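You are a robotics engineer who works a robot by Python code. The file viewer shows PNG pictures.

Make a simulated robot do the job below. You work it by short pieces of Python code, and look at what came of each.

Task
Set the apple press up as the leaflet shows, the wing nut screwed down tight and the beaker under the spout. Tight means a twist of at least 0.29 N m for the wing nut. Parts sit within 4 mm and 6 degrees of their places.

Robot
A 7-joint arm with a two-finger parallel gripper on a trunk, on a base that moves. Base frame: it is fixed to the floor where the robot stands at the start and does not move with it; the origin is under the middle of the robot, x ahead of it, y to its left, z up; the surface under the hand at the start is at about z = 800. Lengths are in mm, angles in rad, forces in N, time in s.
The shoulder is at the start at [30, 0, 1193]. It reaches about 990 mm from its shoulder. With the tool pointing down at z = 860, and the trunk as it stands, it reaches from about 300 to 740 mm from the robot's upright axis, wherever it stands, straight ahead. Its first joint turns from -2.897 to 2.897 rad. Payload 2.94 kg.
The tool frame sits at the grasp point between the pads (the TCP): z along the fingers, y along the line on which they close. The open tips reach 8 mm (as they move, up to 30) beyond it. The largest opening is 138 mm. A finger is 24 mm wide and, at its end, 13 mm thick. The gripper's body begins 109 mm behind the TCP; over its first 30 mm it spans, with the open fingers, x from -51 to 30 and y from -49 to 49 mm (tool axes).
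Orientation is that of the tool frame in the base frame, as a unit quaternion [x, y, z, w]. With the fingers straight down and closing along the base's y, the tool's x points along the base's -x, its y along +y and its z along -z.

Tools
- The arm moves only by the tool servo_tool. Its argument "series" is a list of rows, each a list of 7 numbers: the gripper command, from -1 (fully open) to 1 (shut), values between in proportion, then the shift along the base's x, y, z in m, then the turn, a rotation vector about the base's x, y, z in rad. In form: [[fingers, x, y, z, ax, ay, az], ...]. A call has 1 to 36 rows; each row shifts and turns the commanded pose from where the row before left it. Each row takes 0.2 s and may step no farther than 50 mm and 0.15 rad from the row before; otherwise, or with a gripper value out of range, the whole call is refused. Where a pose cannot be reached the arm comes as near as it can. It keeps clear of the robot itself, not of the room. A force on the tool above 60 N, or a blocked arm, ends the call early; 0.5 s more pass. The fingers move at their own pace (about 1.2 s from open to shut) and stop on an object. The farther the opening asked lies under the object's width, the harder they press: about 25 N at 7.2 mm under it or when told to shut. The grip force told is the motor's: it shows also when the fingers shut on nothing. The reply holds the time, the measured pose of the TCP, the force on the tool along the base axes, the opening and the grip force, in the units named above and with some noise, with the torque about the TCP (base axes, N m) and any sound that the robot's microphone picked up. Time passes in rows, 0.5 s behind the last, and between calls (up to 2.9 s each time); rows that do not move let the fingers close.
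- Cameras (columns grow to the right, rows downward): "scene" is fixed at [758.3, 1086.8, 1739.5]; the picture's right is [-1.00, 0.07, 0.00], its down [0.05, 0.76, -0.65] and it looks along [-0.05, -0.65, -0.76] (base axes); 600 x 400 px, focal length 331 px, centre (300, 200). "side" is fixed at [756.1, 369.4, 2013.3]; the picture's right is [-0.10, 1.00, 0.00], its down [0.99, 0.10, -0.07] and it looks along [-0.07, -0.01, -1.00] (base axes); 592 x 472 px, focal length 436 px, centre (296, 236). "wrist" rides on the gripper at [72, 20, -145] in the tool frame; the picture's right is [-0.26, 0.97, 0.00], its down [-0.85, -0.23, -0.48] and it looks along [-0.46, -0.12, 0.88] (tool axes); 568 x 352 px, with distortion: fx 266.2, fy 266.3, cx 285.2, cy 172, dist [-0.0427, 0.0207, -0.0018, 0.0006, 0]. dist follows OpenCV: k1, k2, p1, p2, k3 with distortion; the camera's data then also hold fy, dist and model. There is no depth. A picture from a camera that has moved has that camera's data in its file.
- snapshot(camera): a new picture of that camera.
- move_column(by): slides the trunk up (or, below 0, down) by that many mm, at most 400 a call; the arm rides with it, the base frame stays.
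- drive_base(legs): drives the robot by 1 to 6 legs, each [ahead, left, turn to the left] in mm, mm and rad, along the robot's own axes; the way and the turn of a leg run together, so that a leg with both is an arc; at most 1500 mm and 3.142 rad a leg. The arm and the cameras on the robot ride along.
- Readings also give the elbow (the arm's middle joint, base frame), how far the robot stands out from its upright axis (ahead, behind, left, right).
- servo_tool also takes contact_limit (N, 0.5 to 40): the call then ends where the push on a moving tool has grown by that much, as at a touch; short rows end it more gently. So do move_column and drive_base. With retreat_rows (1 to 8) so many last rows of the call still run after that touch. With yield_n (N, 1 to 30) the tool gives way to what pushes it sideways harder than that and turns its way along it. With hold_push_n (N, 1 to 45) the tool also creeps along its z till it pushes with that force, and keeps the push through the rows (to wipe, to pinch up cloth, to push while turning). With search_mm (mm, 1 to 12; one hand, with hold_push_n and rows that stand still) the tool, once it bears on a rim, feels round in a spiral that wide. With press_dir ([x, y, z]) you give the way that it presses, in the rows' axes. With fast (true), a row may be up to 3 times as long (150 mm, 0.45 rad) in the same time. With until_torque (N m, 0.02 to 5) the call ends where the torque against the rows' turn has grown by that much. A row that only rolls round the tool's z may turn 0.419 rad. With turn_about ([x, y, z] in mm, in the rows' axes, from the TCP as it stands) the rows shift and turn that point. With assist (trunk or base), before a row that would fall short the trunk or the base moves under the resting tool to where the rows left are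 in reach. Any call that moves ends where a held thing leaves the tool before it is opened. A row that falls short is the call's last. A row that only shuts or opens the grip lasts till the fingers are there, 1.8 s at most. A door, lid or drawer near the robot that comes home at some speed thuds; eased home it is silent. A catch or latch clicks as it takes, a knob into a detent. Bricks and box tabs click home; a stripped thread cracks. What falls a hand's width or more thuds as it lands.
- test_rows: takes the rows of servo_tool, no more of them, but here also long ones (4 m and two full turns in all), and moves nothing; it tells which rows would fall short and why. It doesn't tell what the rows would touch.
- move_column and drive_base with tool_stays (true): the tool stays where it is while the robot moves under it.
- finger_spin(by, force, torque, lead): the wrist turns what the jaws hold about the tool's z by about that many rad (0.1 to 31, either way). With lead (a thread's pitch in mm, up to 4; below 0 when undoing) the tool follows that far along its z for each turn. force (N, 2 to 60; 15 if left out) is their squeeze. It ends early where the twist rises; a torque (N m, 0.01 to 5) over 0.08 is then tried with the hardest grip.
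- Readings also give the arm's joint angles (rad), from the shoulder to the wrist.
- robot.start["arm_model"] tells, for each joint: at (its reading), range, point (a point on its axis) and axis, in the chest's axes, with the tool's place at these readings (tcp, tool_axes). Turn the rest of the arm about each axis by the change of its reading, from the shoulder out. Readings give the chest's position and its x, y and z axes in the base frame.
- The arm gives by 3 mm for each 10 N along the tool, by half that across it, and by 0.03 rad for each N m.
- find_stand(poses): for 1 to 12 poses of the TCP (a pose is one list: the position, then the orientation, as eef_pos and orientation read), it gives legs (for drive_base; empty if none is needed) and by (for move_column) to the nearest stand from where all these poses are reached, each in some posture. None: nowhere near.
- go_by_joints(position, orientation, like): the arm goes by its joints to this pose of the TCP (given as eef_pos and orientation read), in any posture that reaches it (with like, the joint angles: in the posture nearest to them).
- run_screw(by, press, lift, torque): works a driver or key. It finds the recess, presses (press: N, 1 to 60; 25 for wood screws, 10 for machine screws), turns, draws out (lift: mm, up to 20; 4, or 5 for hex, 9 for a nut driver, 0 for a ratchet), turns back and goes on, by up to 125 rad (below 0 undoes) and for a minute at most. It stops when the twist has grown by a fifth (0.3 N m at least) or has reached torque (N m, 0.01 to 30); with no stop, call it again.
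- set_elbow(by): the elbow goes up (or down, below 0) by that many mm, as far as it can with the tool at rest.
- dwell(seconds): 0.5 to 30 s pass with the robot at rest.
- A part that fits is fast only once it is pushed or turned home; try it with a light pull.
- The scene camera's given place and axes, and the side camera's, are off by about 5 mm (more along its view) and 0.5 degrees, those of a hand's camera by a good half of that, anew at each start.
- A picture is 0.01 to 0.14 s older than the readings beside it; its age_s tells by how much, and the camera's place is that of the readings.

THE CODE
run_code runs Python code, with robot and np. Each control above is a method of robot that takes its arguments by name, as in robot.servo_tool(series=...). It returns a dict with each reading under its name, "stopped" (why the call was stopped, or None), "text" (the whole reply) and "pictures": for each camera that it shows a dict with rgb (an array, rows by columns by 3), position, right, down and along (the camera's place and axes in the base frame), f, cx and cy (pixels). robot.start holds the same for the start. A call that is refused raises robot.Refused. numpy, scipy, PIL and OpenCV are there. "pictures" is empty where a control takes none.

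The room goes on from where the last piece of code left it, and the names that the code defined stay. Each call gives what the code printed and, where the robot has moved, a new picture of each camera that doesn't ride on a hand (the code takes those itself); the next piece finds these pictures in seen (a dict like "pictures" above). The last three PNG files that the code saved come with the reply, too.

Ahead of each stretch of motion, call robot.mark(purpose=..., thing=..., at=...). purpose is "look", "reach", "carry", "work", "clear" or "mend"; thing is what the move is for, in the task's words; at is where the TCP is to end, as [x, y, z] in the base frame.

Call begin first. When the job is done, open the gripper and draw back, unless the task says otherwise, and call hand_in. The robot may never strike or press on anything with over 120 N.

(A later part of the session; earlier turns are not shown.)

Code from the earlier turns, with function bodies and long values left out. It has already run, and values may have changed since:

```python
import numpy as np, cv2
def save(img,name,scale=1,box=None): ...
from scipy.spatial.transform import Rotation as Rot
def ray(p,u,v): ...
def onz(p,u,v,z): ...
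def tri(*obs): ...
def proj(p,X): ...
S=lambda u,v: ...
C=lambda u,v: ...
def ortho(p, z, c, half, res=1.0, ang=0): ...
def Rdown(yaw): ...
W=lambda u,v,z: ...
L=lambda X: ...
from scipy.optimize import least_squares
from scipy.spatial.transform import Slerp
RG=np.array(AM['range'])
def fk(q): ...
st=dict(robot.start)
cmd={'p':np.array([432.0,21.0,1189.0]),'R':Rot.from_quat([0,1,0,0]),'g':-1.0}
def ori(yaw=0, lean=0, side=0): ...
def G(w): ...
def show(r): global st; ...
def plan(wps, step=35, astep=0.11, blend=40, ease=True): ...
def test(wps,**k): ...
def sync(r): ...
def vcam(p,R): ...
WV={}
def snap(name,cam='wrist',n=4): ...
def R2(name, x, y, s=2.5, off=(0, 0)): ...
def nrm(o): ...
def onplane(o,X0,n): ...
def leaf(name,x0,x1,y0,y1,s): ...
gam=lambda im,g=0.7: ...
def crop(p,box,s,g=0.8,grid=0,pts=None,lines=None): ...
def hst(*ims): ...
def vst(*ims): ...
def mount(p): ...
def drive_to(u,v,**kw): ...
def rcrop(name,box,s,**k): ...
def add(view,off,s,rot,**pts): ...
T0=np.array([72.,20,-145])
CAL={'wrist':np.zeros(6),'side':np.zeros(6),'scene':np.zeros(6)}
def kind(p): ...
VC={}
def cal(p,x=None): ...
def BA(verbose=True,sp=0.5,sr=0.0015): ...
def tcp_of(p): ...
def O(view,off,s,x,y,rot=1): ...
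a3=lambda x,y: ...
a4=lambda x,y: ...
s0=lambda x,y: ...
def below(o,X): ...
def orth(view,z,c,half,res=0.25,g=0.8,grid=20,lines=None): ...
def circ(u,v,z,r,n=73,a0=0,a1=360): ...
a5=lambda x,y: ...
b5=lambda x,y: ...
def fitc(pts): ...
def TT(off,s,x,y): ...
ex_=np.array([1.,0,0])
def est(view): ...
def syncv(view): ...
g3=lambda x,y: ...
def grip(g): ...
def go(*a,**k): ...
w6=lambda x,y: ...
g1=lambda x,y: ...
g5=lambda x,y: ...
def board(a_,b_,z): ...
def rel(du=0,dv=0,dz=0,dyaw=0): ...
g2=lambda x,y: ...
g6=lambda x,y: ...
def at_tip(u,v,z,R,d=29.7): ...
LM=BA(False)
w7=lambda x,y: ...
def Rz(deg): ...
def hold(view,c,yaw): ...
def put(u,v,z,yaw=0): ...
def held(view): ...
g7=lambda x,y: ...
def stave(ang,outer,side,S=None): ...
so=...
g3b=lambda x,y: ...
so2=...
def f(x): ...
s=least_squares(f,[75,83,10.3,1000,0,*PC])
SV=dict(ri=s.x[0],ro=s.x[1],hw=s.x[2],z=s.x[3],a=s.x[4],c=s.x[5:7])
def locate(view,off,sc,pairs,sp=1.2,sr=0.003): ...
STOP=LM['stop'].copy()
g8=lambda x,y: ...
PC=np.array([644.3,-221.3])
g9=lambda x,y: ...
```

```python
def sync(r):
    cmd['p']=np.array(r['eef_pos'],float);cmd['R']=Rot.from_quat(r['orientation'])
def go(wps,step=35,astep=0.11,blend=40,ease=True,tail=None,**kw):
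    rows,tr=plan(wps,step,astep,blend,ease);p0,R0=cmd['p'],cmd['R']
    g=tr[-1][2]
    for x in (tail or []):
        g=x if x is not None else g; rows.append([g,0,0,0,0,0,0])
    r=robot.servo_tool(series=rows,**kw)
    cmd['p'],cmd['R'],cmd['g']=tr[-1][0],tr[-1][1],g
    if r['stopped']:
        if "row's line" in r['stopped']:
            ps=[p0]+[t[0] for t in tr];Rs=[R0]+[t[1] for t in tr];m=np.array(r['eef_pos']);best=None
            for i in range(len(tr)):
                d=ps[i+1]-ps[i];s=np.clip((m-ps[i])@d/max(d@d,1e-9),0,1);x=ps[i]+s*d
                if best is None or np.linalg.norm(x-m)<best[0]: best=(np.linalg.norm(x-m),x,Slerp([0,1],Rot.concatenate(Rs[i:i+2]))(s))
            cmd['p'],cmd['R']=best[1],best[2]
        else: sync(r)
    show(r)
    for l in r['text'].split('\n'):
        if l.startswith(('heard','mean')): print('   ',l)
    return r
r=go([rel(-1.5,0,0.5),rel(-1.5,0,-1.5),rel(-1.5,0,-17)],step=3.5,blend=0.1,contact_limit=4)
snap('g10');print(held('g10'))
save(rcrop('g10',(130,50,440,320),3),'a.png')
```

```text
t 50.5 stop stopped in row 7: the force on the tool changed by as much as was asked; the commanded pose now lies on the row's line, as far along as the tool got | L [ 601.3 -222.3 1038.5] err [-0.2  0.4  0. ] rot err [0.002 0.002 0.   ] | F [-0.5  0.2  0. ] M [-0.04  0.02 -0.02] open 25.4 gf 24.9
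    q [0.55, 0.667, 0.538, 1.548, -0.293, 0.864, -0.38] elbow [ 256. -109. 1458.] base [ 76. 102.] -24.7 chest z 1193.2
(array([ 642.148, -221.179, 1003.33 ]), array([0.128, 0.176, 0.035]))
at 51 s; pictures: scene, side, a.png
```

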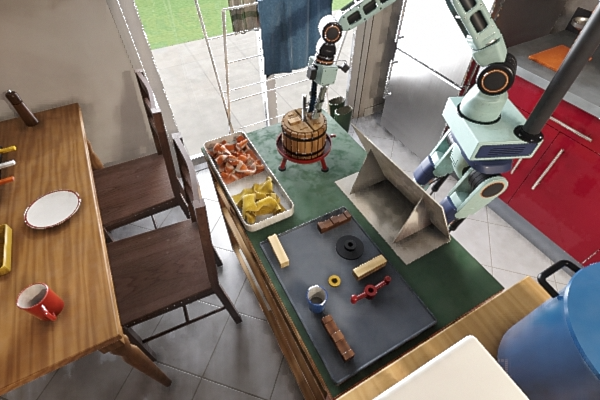

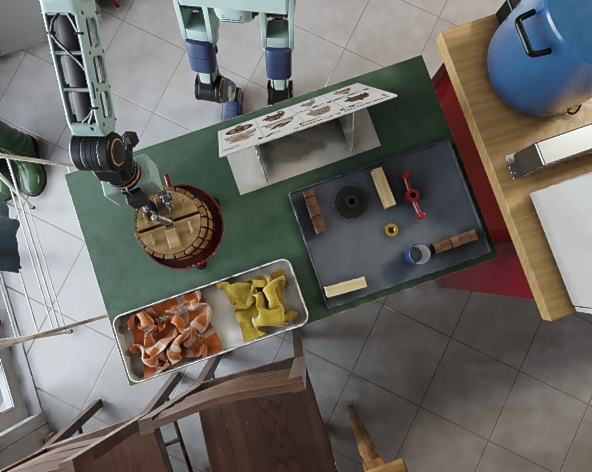

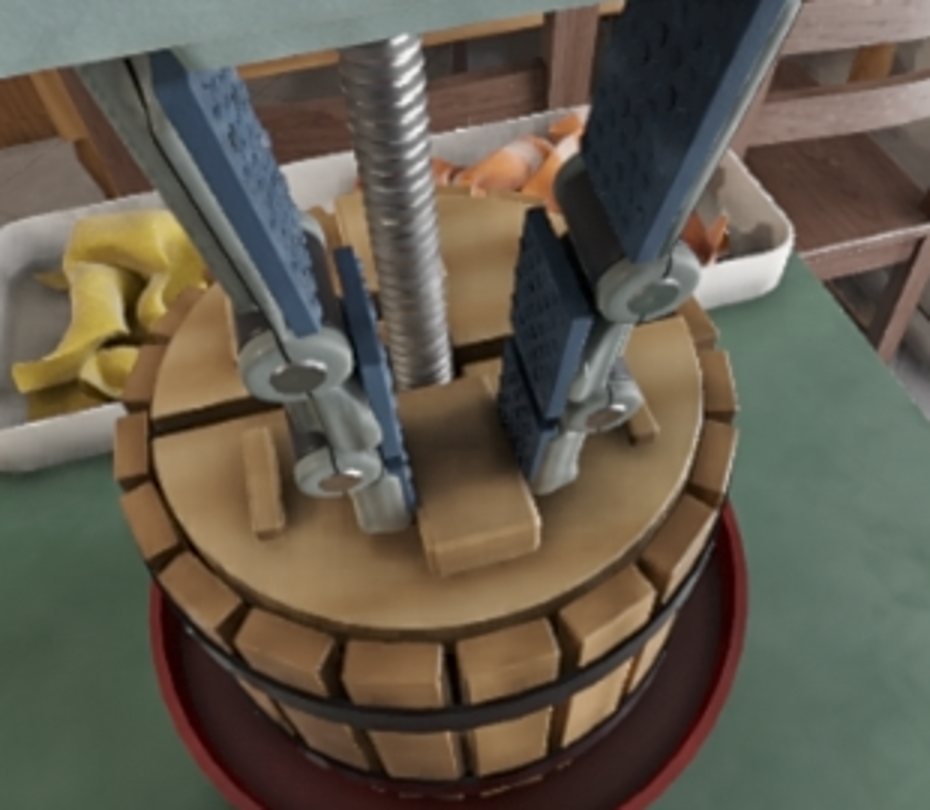

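```python
tipd=lambda w:30.3-(118-np.sqrt(118**2-(w/2)**2))
Rg=ori(-90.75,0);pg=W(712.2,121,828)
wp=[(W(594,-222,1075),ori(0,10),G(38)),(W(600,-140,1115),ori(-6,7),G(40)),(W(700,-10,1095),ori(-40,3),G(95)),(W(712,121,935),Rg,-1),(pg+W(0,0,32),Rg)]
t=test(wp+[(pg,Rg)])
if 'every row' in t['text']:
    robot.mark(purpose='clear',thing='second half board',at=list(wp[0][0]))
    grip(G(38))
    robot.mark(purpose='reach',thing='first dark block',at=list(pg))
    r=go(wp);snap('w8')
    save(rcrop('w8',(0,0,568,352),2.5),'a.png')
```

```text
22 every row is in reach
t 51.1 stop None | L [ 601.4 -222.3 1038.5] err [-0.1  0.4  0. ] rot err [0.002 0.002 0.   ] | F [-0.6 -0.5 -0.3] M [0.01 0.02 0.03] open 38.5 gf 0.1
    q [0.55, 0.668, 0.536, 1.548, -0.293, 0.864, -0.38] elbow [ 256. -109. 1458.] base [ 76. 102.] -24.7 chest z 1193.2
t 55.7 stop None | L [711.7 120.5 859.6] err [-0.5 -0.5 -0.4] rot err [-0.001 -0.006  0.006] | F [-0.3  0.8 -0.2] M [ 0.01  0.   -0.01] open 137.4 gf 0.1
    q [-0.4, 1.049, 0.141, 1.283, -0.173, 0.819, 1.744] elbow [ 433.   82. 1344.] base [ 76. 102.] -24.7 chest z 1193.3
at 56 s; pictures: scene, side, a.png
```

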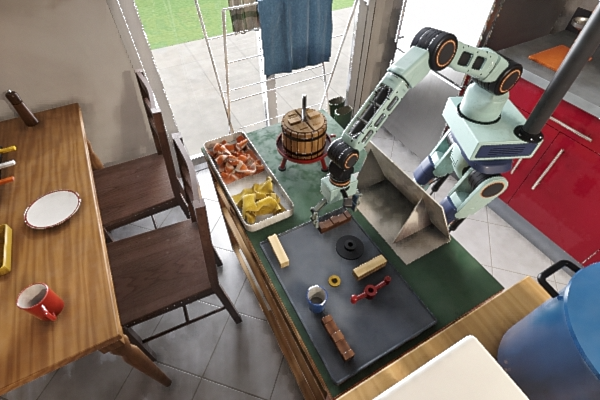

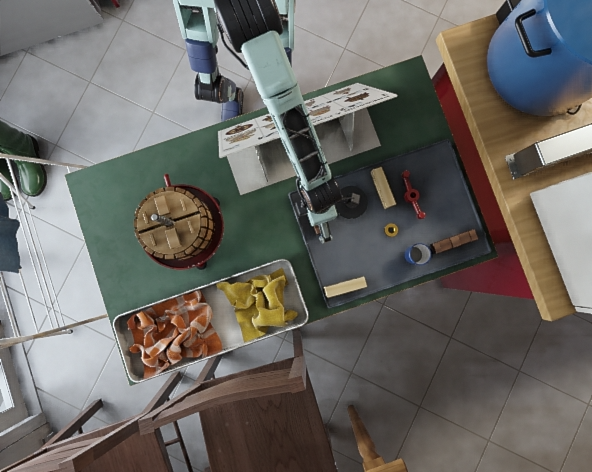

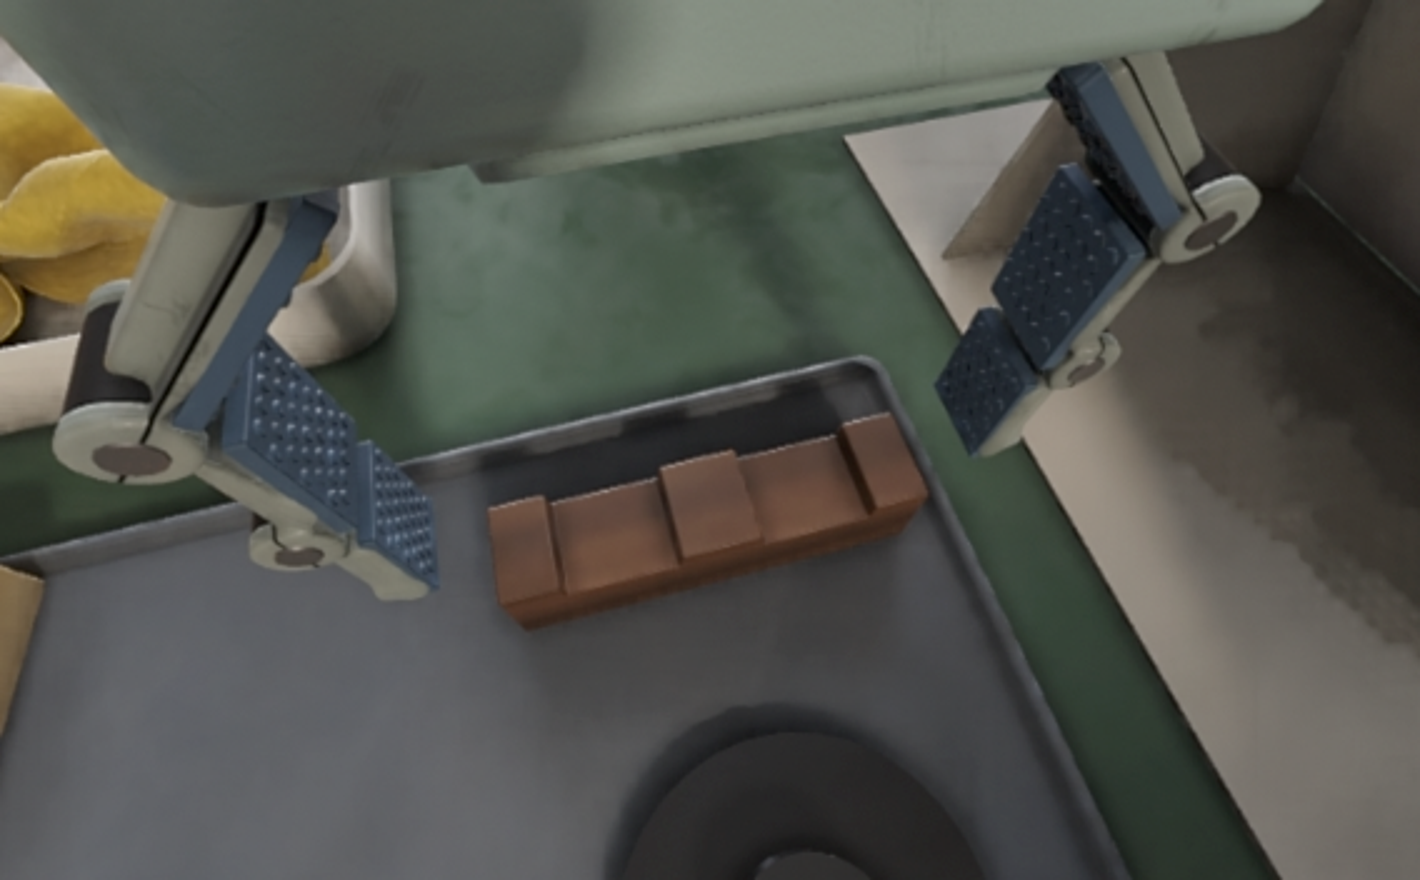

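```python
add('w8',(0,0),2.5,1,d1fl=(498,603),d1fr=(488,508),d1nl=(929,495),d1nr=(889,412))
LM=BA(False)
w8=lambda x,y:O('w8',(0,0),2.5,x,y)
print([L(LM[k]).round(1) for k in ('d1fl','d1fr','d1nl','d1nr')],L(est('w8')[0]))
for z in (808,812,816,820):
    print(z,L(onz(*w8(1000,595),z)).round(1),L(onz(*a4(1300,727),z)).round(1),L(onz(*g3(940,828),z)).round(1),'|',L(onz(*w8(650,403),z)).round(1),L(onz(*g3(975,600),z)).round(1))
```

```text
{'wrist': (array([-0. ,  0.8, -0.7]), array([ 1.3, -0.4, -3.3])), 'side': (array([-0.9,  1.3,  2.2]), array([3.5, 2. , 0.4])), 'scene': (array([1.8, 1. , 4.5]), array([ 4.8, -5.3, -3. ]))} sd [0.271 0.336 0.478] [1.342 1.194 0.978]
[array([771.4, 134.4, 836.9]), array([771.7, 105.9, 834.3]), array([652.1, 136. , 836.2]), array([651.6, 107.4, 835.3])] [712.159 121.226 858.909]
808 [631.7 162.9 808. ] [637.7 135.7 808. ] [634.9  96.1 808. ] | [718.   67.8 808. ] [703.2  70.2 808. ]
812 [633.7 163.5 812. ] [637.3 138.3 812. ] [635.1  95.4 812. ] | [718.3  70.4 812. ] [702.7  69.8 812. ]
816 [635.8 164.1 816. ] [636.9 140.8 816. ] [635.2  94.7 816. ] | [718.6  72.9 816. ] [702.3  69.4 816. ]
820 [637.8 164.7 820. ] [636.4 143.4 820. ] [635.4  94.1 820. ] | [718.9  75.5 820. ] [701.8  68.9 820. ]
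at 56 s; pictures: none, as the robot has not moved
```

```python
r=go([(W(712,121,831.7),)],step=18,contact_limit=6)
if not r['stopped']:
    r=grip(G(105));snap('g11');save(rcrop('g11',(130,110,440,270),4.5),'a.png')
```

```text
t 57.3 stop None | L [712.5 121.1 830.7] err [ 0.5  0.1 -1. ] rot err [ 0.    -0.004  0.006] | F [-0.  -1.   0.4] M [-0.02 -0.02 -0.05] open 137.4 gf 0.2
    q [-0.405, 1.101, 0.133, 1.264, -0.173, 0.782, 1.742] elbow [ 441.   85. 1326.] base [ 76. 102.] -24.7 chest z 1193.3
t 58.0 stop None | L [712.5 121.1 831.1] err [ 0.5  0.1 -0.6] rot err [-0.002 -0.008  0.006] | F [ 0.2 -0.6  0.8] M [-0.    0.07 -0.02] open 119.9 gf 24.1
    q [-0.405, 1.101, 0.133, 1.264, -0.173, 0.782, 1.742] elbow [ 441.   85. 1326.] base [ 76. 102.] -24.7 chest z 1193.3
at 58 s; pictures: scene, side, a.png
```

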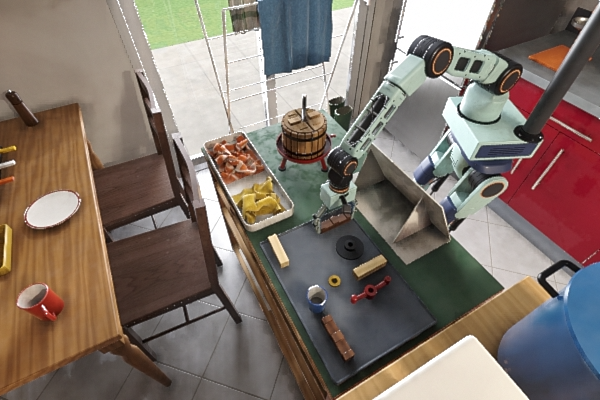

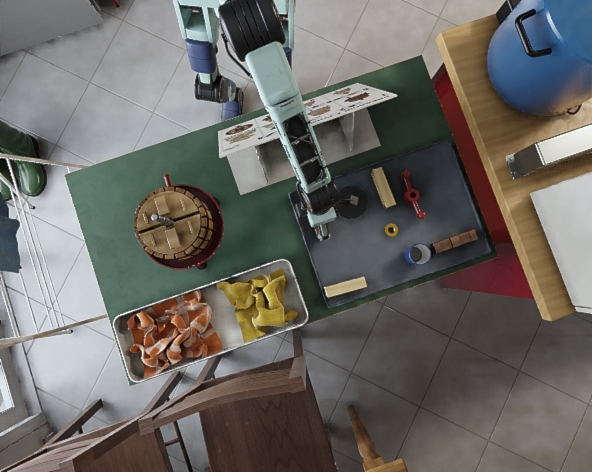

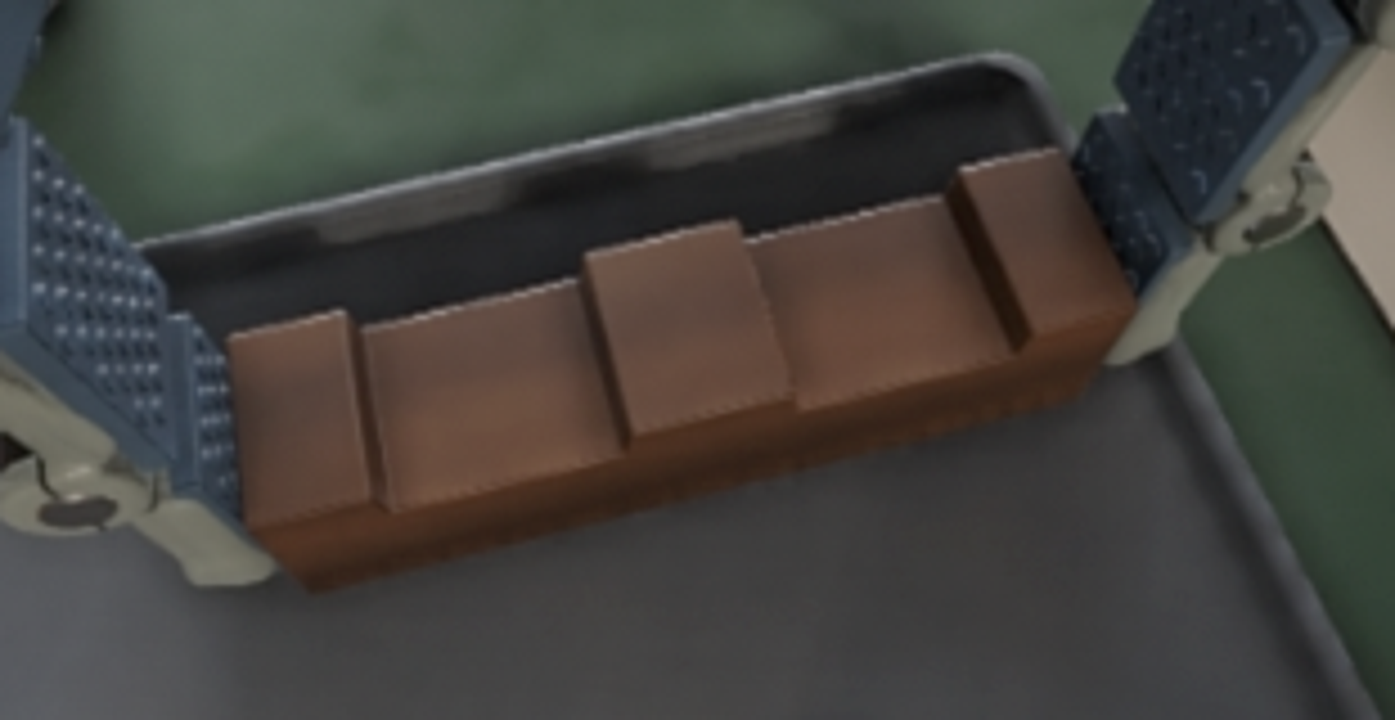

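```python
def rect(obs,Lh,x0,order):
    # horizontal rectangle, long half-length Lh along yaw; order: signs (along, across)
    def pts(x): return np.array([W(*(np.array([x[0],x[1],x[2]])+Rz(x[3]).apply([a*Lh,b*x[4],0]))) for a,b in order])
    s=least_squares(lambda x:(proj(obs[0][0],pts(x))-np.array([o[1:] for o in obs])).ravel(),list(x0)+[14]);print('rect',s.x.round(2),s.fun.round(1));return s.x
o=lambda x,y:O('g11',(130,110),4.5,x,y)
x=rect([o(246,530),o(227,337),o(1060,149),o(1139,305)],60,(712,121,836,0),[(1,1),(1,-1),(-1,-1),(-1,1)])
hold('g11',x[:3],x[3])
V1=PC[1]-27.7;V2=PC[1]+27.7
robot.mark(purpose='carry',thing='first dark block',at=list(put(PC[0],V1,1035)[0]))
wp=[put(712,115,930,0),put(700,0,1120,0),put(660,-150,1165,0),put(PC[0],V1-8,1165,0),put(PC[0],V1-1,1090,0),put(PC[0],V1,1056,0)]
t=test(wp,step=30,blend=35)
if 'every row' in t['text']:
    r=go(wp,step=30,blend=35);snap('g12');print(held('g12'))
    save(rcrop('g12',(120,90,460,352),4),'a.png')
```

```text
rect [713.1  121.68 835.83  -0.41  13.65] [ 0.1  0.3 -0.1 -0.3  0.2  0.3 -0.2 -0.3]
in tool [-0.699 -0.04  -4.145]
25 every row is in reach
t 63.5 stop None | L [ 643.2 -247.4 1051.4] err [-1.1  0.9 -0.5] rot err [ 0.001 -0.004  0.001] | F [-0.6 -0.5 -0.5] M [ 0.03 -0.01 -0.01] open 119.9 gf 25.1
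    q [0.213, 0.843, 0.159, 1.079, -0.122, 1.22, 1.079] elbow [ 342.  -82. 1406.] base [ 76. 102.] -24.7 chest z 1193.3
(array([ 644.199, -246.991, 1054.741]), array([-0.103, -0.359,  0.112]))
at 64 s; pictures: scene, side, a.png
```

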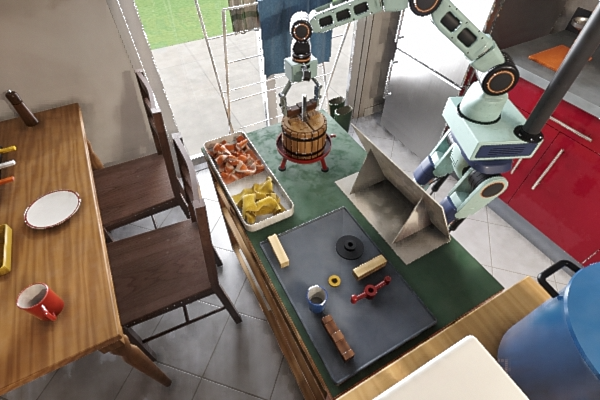

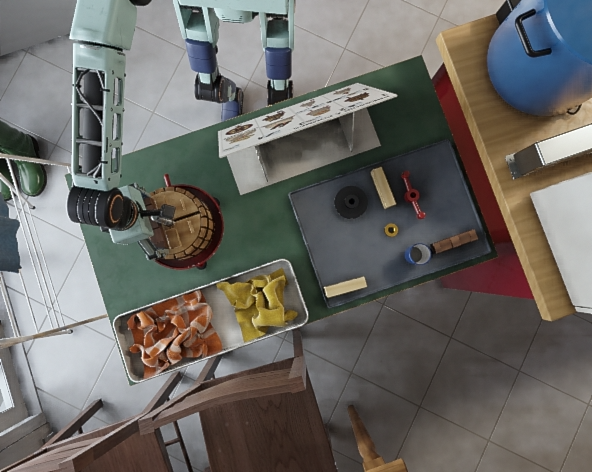

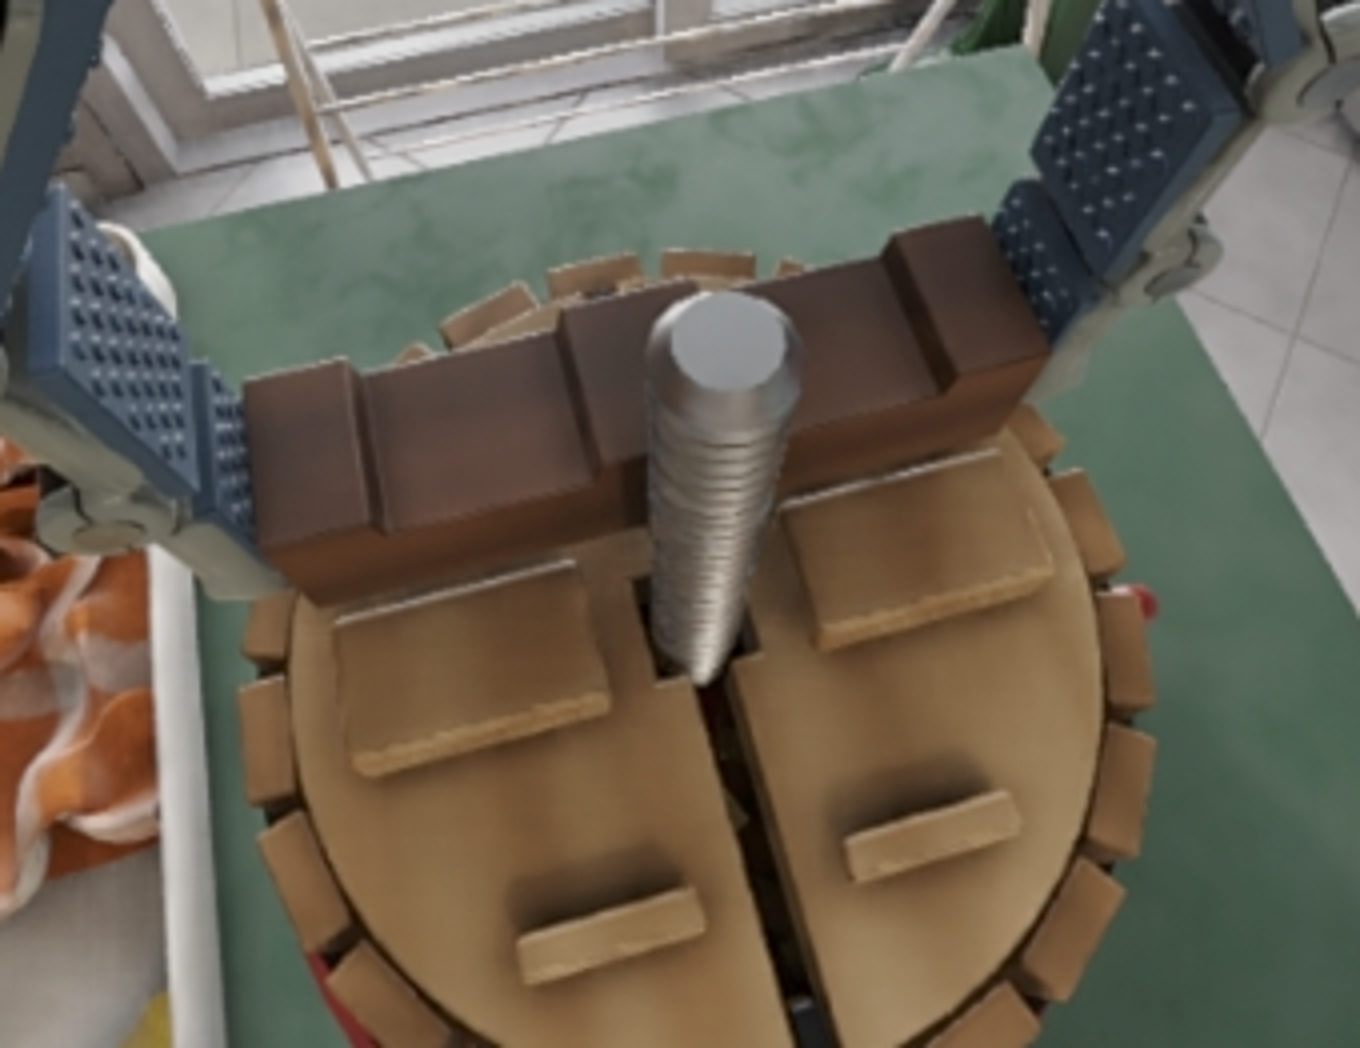

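```python
locate('g12',(120,90),4,[(STOP,(728,339))]+[(stave(*k),p) for k,p in [((0,1,-1),(238,687)),((0,1,1),(249,806)),((0,0,-1),(284,676)),((0,0,1),(296,797)),((18,1,-1),(257,835)),((18,1,1),(313,955)),((36,1,-1),(327,980)),((180,1,1),(1083,469)),((180,1,-1),(1126,565)),((162,1,1),(1137,594)),((162,1,-1),(1152,706)),((144,1,1),(1154,736)),((144,1,-1),(1140,854)),((126,1,1),(1127,888)),((126,1,-1),(1064,1003)),((270,1,-1),(637,253)),((270,1,1),(547,270)),((252,1,-1),(754,254)),((252,1,1),(661,249)),((288,1,-1),(522,282)),((288,1,1),(438,328))]])
print(held('g12'))
o=lambda x,y:O('g12',(120,90),4,x,y)
x=rect([o(260,553),o(243,381),o(981,214),o(1052,352)],60,(644,-249,1056,0),[(1,1),(1,-1),(-1,-1),(-1,1)])
print('handles',[L(onz(*o(*p),1018)).round(1)[:2] for p in [(332,622),(576,561),(611,693),(354,759),(780,504),(998,448),(1053,565),(820,630)]])
print('ribs',[L(onz(*o(*p),1010)).round(1)[:2] for p in [(516,937),(694,885),(707,925),(526,983),(844,838),(1008,791),(1023,827),(857,879)]])
print('edges',[L(onz(*o(*p),1005)).round(1)[:2] for p in [(655,686),(692,677),(790,1040),(731,659),(763,653),(842,1040)]])
```

```text
located g12 [ 2.4 -0.3 -1.8 -5.4 -5.9 -1.2] px [[0.3, -0.6], [-0.2, -0.2], [0.2, 0.5], [-0.3, 0.0], [-0.2, 1.5], [0.0, -0.9], [1.7, 0.7], [0.0, -1.0], [0.4, 0.3], [-0.4, 0.6], [-0.1, 0.1], [-0.8, 0.5], [-0.4, -0.5], [0.7, -0.3], [0.3, -0.4], [-0.6, 0.9], [0.3, 0.1], [0.0, -0.6], [0.0, -0.0], [-0.5, -0.3], [0.2, 0.0], [-0.2, 0.7]] TCP [ 645.8 -246.3 1052.5]
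(array([ 645.72 , -246.995, 1056.623]), array([-0.314,  0.037,  0.009]))
rect [ 645.67 -246.97 1056.18    0.1    13.71] [ 0.1  0.3 -0.1 -0.4  0.2  0.4 -0.2 -0.3]
handles [array([ 705.7, -233.4]), array([ 663. , -233.1]), array([ 662.5, -209.7]), array([ 705.1, -210.2]), array([ 625.3, -233.9]), array([ 582.9, -233.7]), array([ 582.6, -210.6]), array([ 625.8, -210.6])]
ribs [array([ 685.9, -178.9]), array([ 656.9, -178.8]), array([ 656.5, -172.8]), array([ 685.6, -172.3]), array([ 631.5, -179.1]), array([ 602.8, -178.6]), array([ 602.7, -172.9]), array([ 631.5, -172.8])]
edges [array([ 654.6, -211.5]), array([ 647.8, -211.3]), array([ 648.4, -154.2]), array([ 640.2, -212.5]), array([ 634.3, -212. ]), array([ 640.6, -152.1])]
at 64 s; pictures: none, as the robot has not moved
```

```python
r=go([rel(-1.3,-2.7,-2.5,-0.1),rel(-1.3,-2.7,-25,-0.1)],step=4.5,blend=2,contact_limit=4)
snap('g13');print(held('g13'))
save(rcrop('g13',(120,90,460,352),3),'a.png')
```

```text
t 65.8 stop stopped in row 8: the force on the tool changed by as much as was asked; the commanded pose now lies on the row's line, as far along as the tool got | L [ 643.4 -251.2 1029.3] err [ 0.3 -0.2  0. ] rot err [ 0.001 -0.004  0.003] | F [ 0.6 -0.5 -0.2] M [-0.    0.04 -0.01] open 119.9 gf 24.8
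    q [0.215, 0.866, 0.152, 1.1, -0.122, 1.175, 1.075] elbow [ 345.  -86. 1401.] base [ 76. 102.] -24.7 chest z 1193.2
(array([ 642.14 , -249.49 , 1032.747]), array([-0.038, -0.085,  0.145]))
at 66 s; pictures: scene, side, a.png
```

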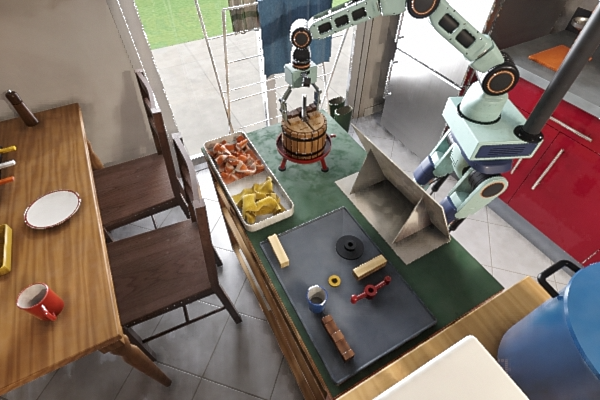

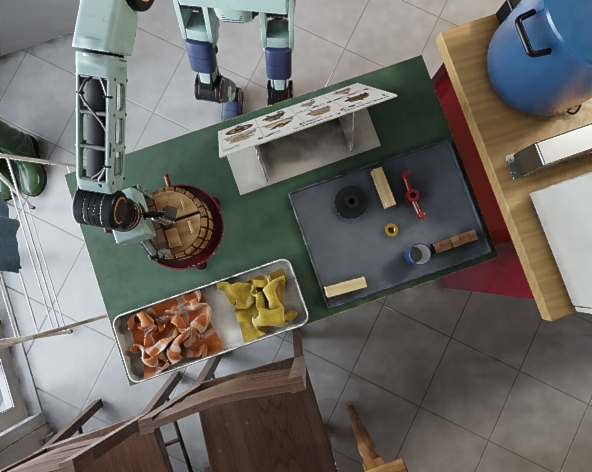

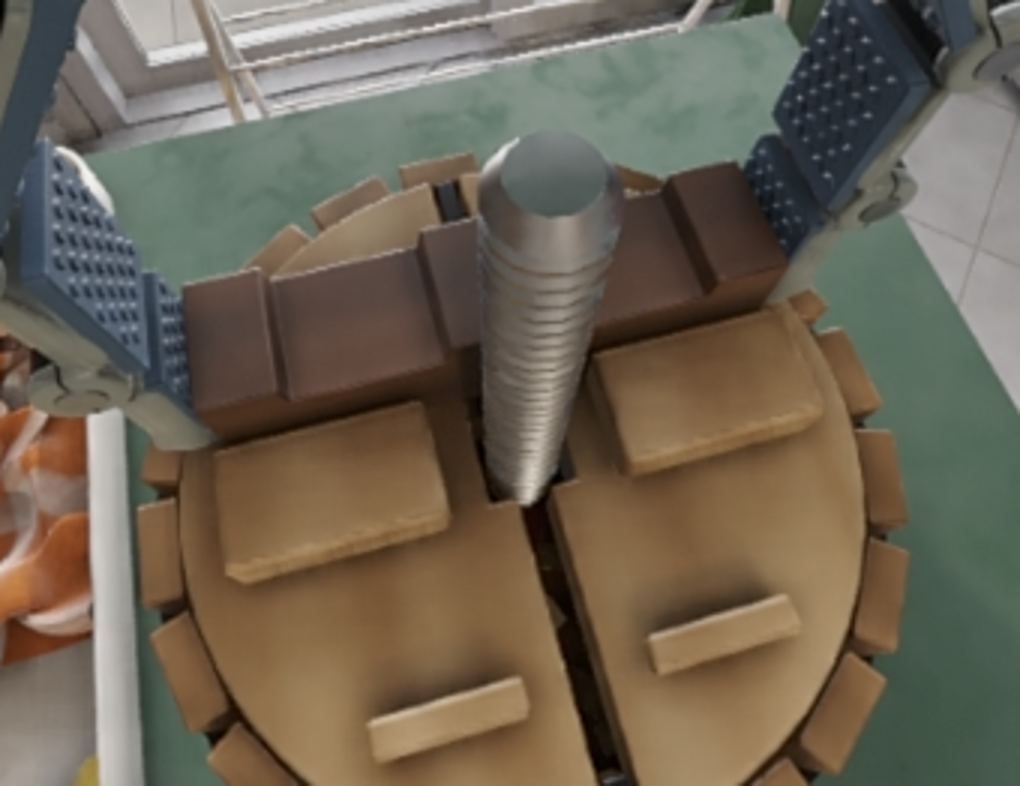

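```python
locate('g13',(120,90),3,[(STOP,(555,173))]+[(stave(*k),p) for k,p in [((0,1,-1),(136,507)),((0,1,1),(142,609)),((18,1,-1),(149,636)),((18,1,1),(197,737)),((36,1,-1),(207,760)),((180,1,1),(843,326)),((180,1,-1),(883,406)),((162,1,1),(893,430)),((162,1,-1),(908,526)),((144,1,1),(910,551)),((144,1,-1),(899,652)),((126,1,1),(888,681)),((126,1,-1),(833,777)),((270,1,-1),(473,151)),((270,1,1),(398,167)),((288,1,-1),(377,176)),((288,1,1),(308,213))]])
o=lambda x,y:O('g13',(120,90),3,x,y)
x=rect([o(195,415),o(182,286),o(736,160),o(789,264)],60,(644,-249,1056,0),[(1,1),(1,-1),(-1,-1),(-1,1)])
# finger profile (opening 37.7), on the planes x=+11 and 0
for nm,p in [('tip outer',(352,412)),('distal knuckle',(187,290)),('mid knuckle',(28,40))]:
    print(nm,[(onplane(TT((190,170),7,*p),ex_*xx,ex_)-[0,18.9,29]).round(1) for xx in (8,11)])
print('back',[(onplane(TT((190,170),7,175,195),ex_*xx,ex_)-[0,18.9,29]).round(1) for xx in (0,-5)])
BK=L(LM['beaker']);print(BK)
ls=[circ(*BK,28.5),circ(BK[0],BK[1],806,23.5)]
save(hst(rcrop(cal('w5'),(35,70,155,170),6,lines=ls),rcrop(cal('g3'),(10,165,95,230),8,lines=ls)),'a.png')
```

```text
located g13 [ 2.8 -0.4 -1.  -5.1 -3.9  0.3] px [[0.3, -0.7], [-0.1, -0.6], [-0.0, 0.6], [0.1, -0.2], [2.8, 0.8], [0.4, -0.7], [-0.0, -0.3], [-0.1, 0.3], [0.2, -0.2], [-0.5, 1.0], [-0.1, -0.3], [0.6, 0.2], [-0.1, 0.1], [-2.2, 0.5], [0.1, -0.3], [-0.4, -0.2], [-0.3, 0.3], [-0.5, 0.9]] TCP [ 644.3 -249.2 1029.7]
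rect [ 644.13 -249.82 1033.5     0.21   13.71] [ 0.1  0.3 -0.1 -0.3  0.3  0.3 -0.2 -0.3]
tip outer [array([ 8. , 14. ,  5.8]), array([11. , 13.4, -2.7])]
distal knuckle [array([  8. ,  22.3, -32.8]), array([ 11. ,  21.3, -39.5])]
mid knuckle [array([  8. ,  23.1, -75. ]), array([ 11. ,  22.1, -79.7])]
back [array([  0. ,  21.9, -34.2]), array([ -5. ,  23.3, -24.4])]
[909.658 343.178 870.444]
at 66 s; pictures: a.png
```

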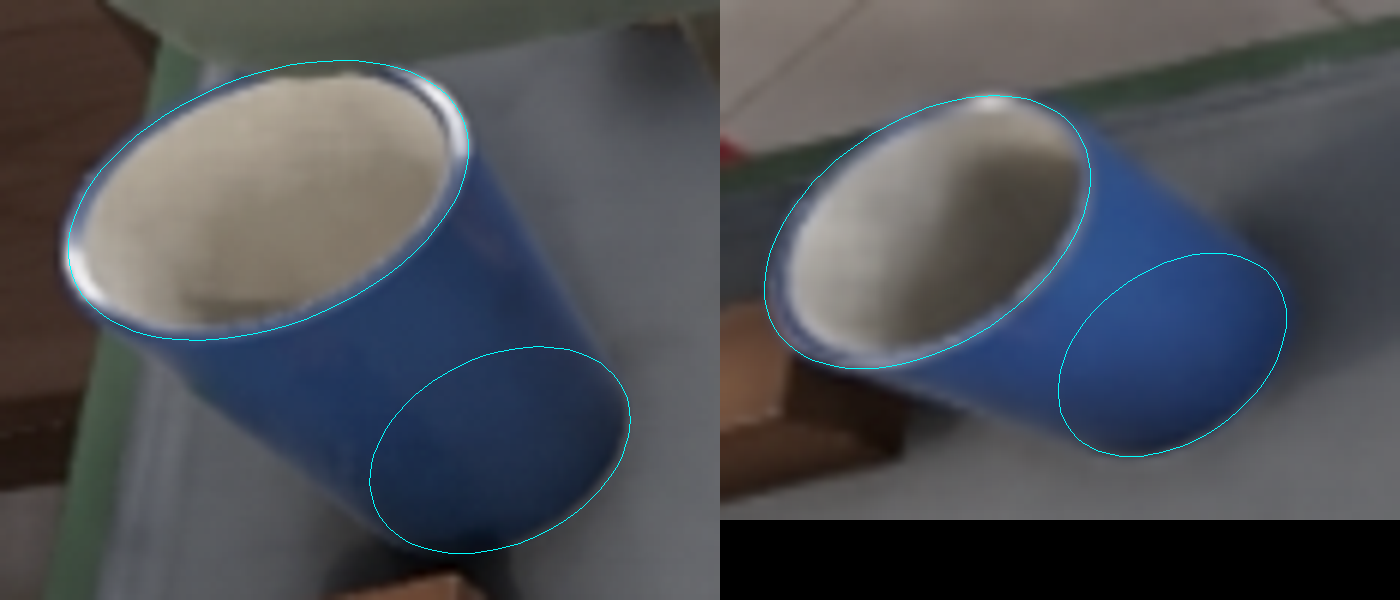

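```python
def drive_to(u,v,**kw):
    ch=np.array(st['chest position'])[:2]-np.array([0.,0.9]);h=np.arctan2(st['chest axes'][0][1],st['chest axes'][0][0]);d=W(u,v,0)[:2]-ch
    leg=[float(d[0]*np.cos(h)+d[1]*np.sin(h)),float(-d[0]*np.sin(h)+d[1]*np.cos(h)),0.0]
    r=robot.drive_base(legs=[leg],**kw);sync(r);show(r);print('    chest',L(r['chest position']))
    if r['stopped'] or 'heard' in r['text']: print(r['text'])
    return r
robot.mark(purpose='clear',thing='first dark block',at=list(W(680,-215,1150)))
grip(G(133))
r=go([rel(0,0,100),(W(680,-215,1150),ori(-80,0))])
Rg=ori(0.6,42);pg=at_tip(910.5,454.8,820.5,Rg,13.9)
robot.mark(purpose='reach',thing='second dark block',at=list(pg))
r=drive_to(76,400)
snap('w9');syncv('w9')
zt=Rg.apply([0,0,1])
wp=[(W(790,330,1070),ori(-25,24),G(130)),(pg-110*zt,Rg,G(128)),(pg-38*zt,Rg)]
t=test(wp+[(pg,Rg)])
```

```text
t 66.3 stop None | L [ 643.3 -251.2 1029.2] err [ 0.2 -0.2 -0.1] rot err [ 0.001 -0.004  0.003] | F [ 0.2 -0.2  0.1] M [-0.01  0.   -0.01] open 133.3 gf 0.0
    q [0.215, 0.866, 0.152, 1.1, -0.122, 1.175, 1.075] elbow [ 345.  -86. 1401.] base [ 76. 102.] -24.7 chest z 1193.2
t 68.0 stop None | L [ 679.5 -213.9 1149. ] err [-0.5  1.1 -1. ] rot err [ 0.001 -0.004  0.006] | F [-0.   0.4 -0.6] M [ 0.   -0.01 -0.01] open 132.9 gf 0.1
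    q [0.122, 0.871, 0.176, 0.744, -0.133, 1.531, 0.962] elbow [ 358.  -65. 1400.] base [ 76. 102.] -24.7 chest z 1193.3
t 71.2 stop None | L [ 677.9   88.1 1150.1] err [0. 0. 0.] rot err [0. 0. 0.] | F [-0.8  0.6 -0.2] M [ 0.01 -0.03  0.02] open 132.9 gf 0.1
    q [0.126, 0.867, 0.176, 0.749, -0.131, 1.529, 0.962] elbow [ 357.  235. 1397.] base [ 76. 396.] -24.0 chest z 1194.7
    chest [  75.322  399.428 1194.7  ]
sync [-0.1 -0.1 -0.4] [-0.    -0.     0.001]
20 every row is in reach
at 71 s; pictures: scene, side
```

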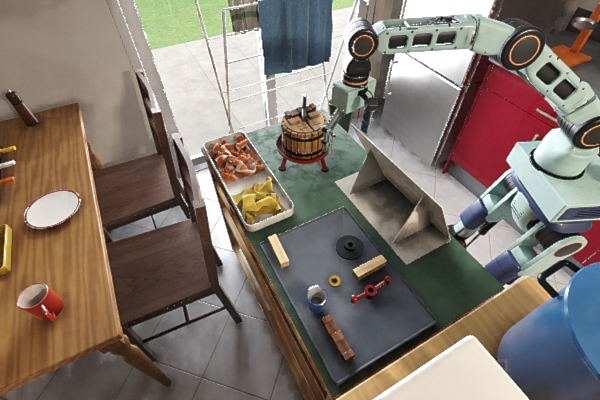

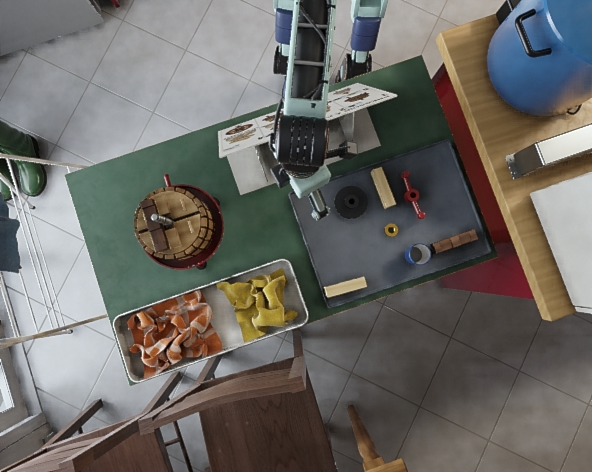

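```python
def ik(p,R,q,chest=None):
    c=np.array(st['chest position']) if chest is None else chest;M=np.array(st['chest axes']).T
    pl=M.T@(p-c);Rl=M.T@R.as_matrix()
    def f(x):
        a,b,_=fk(x);return np.r_[a-pl,300*Rot.from_matrix(b@Rl.T).as_rotvec(),1.0*(x-q),8*(x[2]-q[2])]
    s=least_squares(f,np.clip(q,RG[:,0]+1e-3,RG[:,1]-1e-3),bounds=(RG[:,0],RG[:,1]));a,b,pts=fk(s.x)
    return s.x,np.linalg.norm(a-pl),pts@M.T+c
LEAF=np.array([W(555-152*s,v,1064-258*s) for v in np.linspace(-58,370,44) for s in np.linspace(0,1,12)])
def room(wps,chest=None,**k):
    rows,tr=plan(wps,**k);q=np.array(st['joint angles']);out=[]
    for p,R,g in tr:
        q,e,pts=ik(p,R,q,chest)
        seg=lambda a,b:min(np.linalg.norm(LEAF-(a+(b-a)*t),axis=1).min() for t in np.linspace(0,1,25))
        hw=(1-g)*34.5+23
        out.append([e,q[3],seg(pts[3],pts[5]),seg(pts[5],p+R.apply([0,0,-109])),np.linalg.norm(LEAF-(p+R.apply(T0)),axis=1).min(),min(seg(p+R.apply([0,s*hw,25]),p+R.apply([0,s*hw,-75])) for s in (1,-1))])
    out=np.array(out);print('ik err',out[:,0].max().round(1),'min elbow angle',out[:,1].min().round(2),'| to leaflet: forearm, hand, camera, fingers',out[:,2:].min(0).round(),'last q',q.round(2));return out
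out=room(wp+[(pg,Rg)])
if out[:,2].min()>75:
    r=go(wp);snap('w10')
    save(rcrop('w10',(0,0,568,352),2.5),'a.png')
    snap('side2','side');snap('scene2','scene')
    save(hst(crop(WV['side2'],(390,200,500,290),7),crop(WV['scene2'],(295,270,385,370),7)),'b.png')
```

```text
ik err 0.0 min elbow angle 0.81 | to leaflet: forearm, hand, camera, fingers [104. 133. 140.  69.] last q [-0.44  1.29  0.18  1.1  -1.51  0.16  1.44]
t 75.4 stop None | L [876.7 455.6 858.6] err [ 0.9  1.1 -0.5] rot err [ 0.    -0.003 -0.002] | F [ 0.5 -0.7  0. ] M [-0.01 -0.    0.01] open 130.0 gf 0.1
    q [-0.641, 1.168, -0.176, 1.285, -0.757, -0.042, 0.967] elbow [ 442.  454. 1303.] base [ 76. 396.] -24.0 chest z 1193.2
at 75 s; pictures: scene, side, a.png, b.png
```

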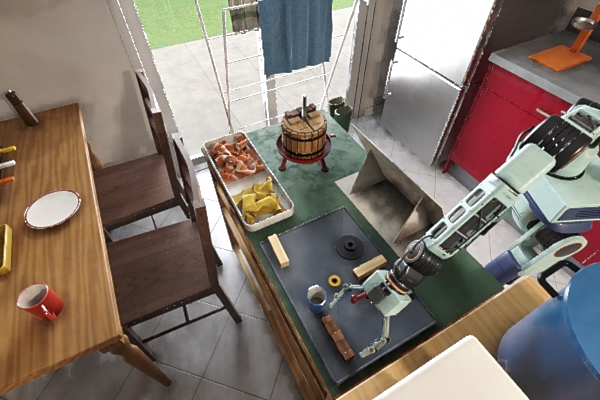

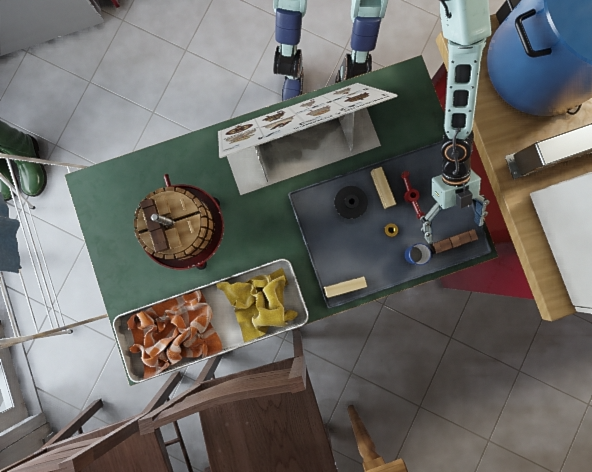

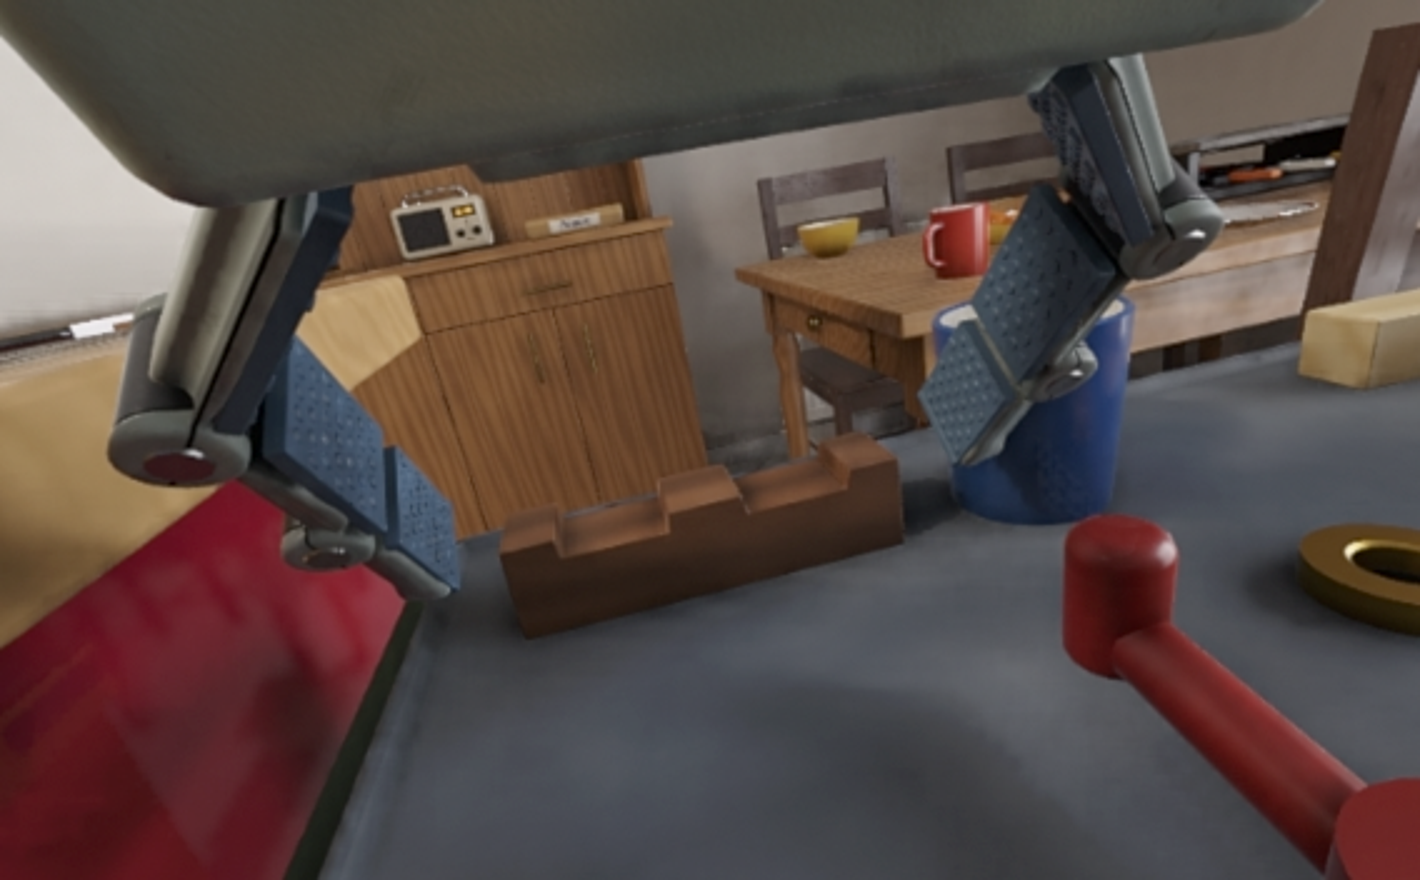

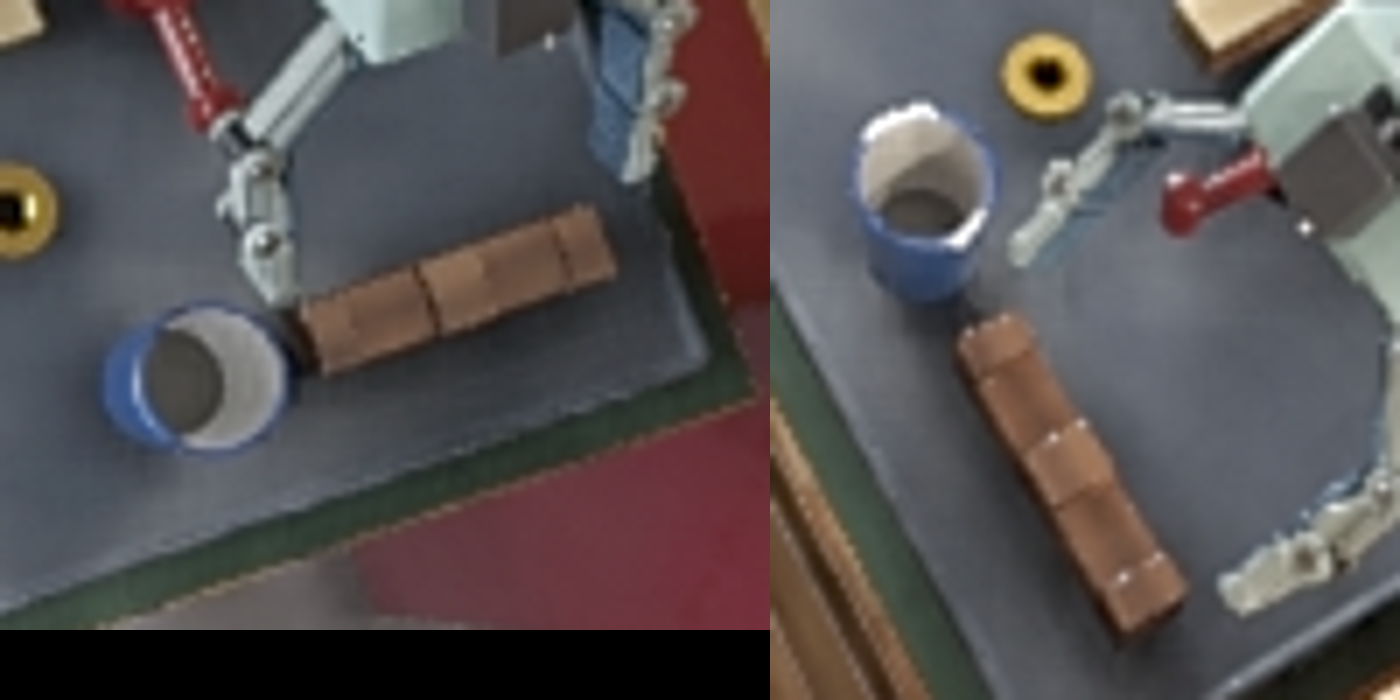

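```python
def box(obs,Lh,x0,order,hw=13.9,H=30):
    def pts(x): return np.array([W(*(np.array(x[:3])+Rz(x[3]).apply([a*Lh,b*hw,-c*H]))) for a,b,c in order])
    s=least_squares(lambda x:(proj(obs[0][0],pts(x))-np.array([o[1:] for o in obs])).ravel(),list(x0));print('box',s.x.round(2),s.fun.round(1));return s.x
o=lambda x,y:O('w10',(0,0),2.5,x,y)
x=box([o(499,553),o(504,517),o(861,431),o(900,460),o(526,639),o(904,541)],60,(912,454,836,90),[(1,1,0),(1,-1,0),(-1,-1,0),(-1,1,0),(1,1,1),(-1,1,1)])
p,R=est('w10');print(L(p),L(R.apply([0,0,1])),'block in tool',R.inv().apply(W(*x[:3])-p))
t=test([(pg,Rg)],step=6)
```

```text
box [912.84 455.37 837.77  90.24] [ 0.4 -0.4 -1.1  1.3  0.1  0.3  0.8  1.2 -0.2 -1.2 -0.2 -1.2]
[875.9   455.542 858.893] [ 0.669  0.006 -0.743] block in tool [-13.304  -0.549  40.419]
8 every row is in reach
at 75 s; pictures: scene, side
```

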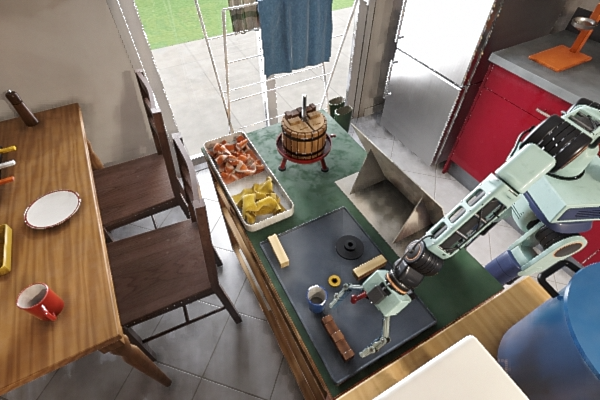

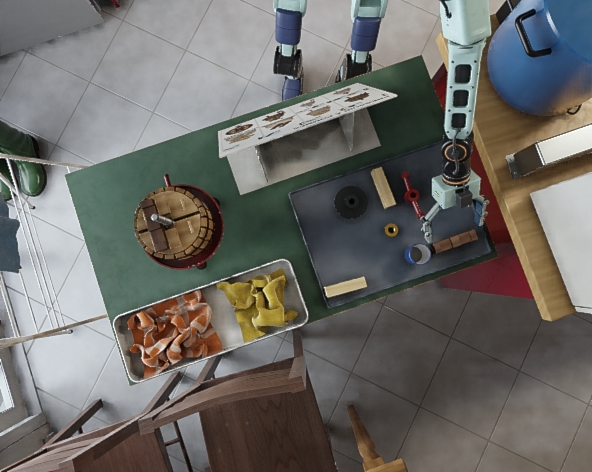

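```python
r=go([(pg+W(0,1.3,0.5),Rg,G(130))],step=8,contact_limit=4)
if not r['stopped']:
    r=grip(G(105));snap('g14');save(rcrop('g14',(130,90,510,290),3.7),'a.png')
```

```text
t 77.4 stop None | L [900.3 457.6 830.9] err [-0.9  1.6 -0.4] rot err [-0.001 -0.    -0.002] | F [ 0.  -0.2 -0.3] M [ 0.03  0.02 -0.03] open 130.0 gf 0.1
    q [-0.569, 1.281, -0.07, 1.105, -0.791, 0.04, 0.922] elbow [ 452.  433. 1264.] base [ 76. 396.] -24.0 chest z 1193.2
t 78.2 stop None | L [900.3 457.3 831.3] err [-0.9  1.3 -0. ] rot err [-0.001 -0.    -0.002] | F [ 0.2 -1.   1.6] M [-0.02 -0.01  0.  ] open 120.1 gf 24.6
    q [-0.569, 1.281, -0.07, 1.107, -0.789, 0.038, 0.922] elbow [ 454.  435. 1266.] base [ 76. 396.] -24.0 chest z 1193.2
at 78 s; pictures: scene, side, a.png
```

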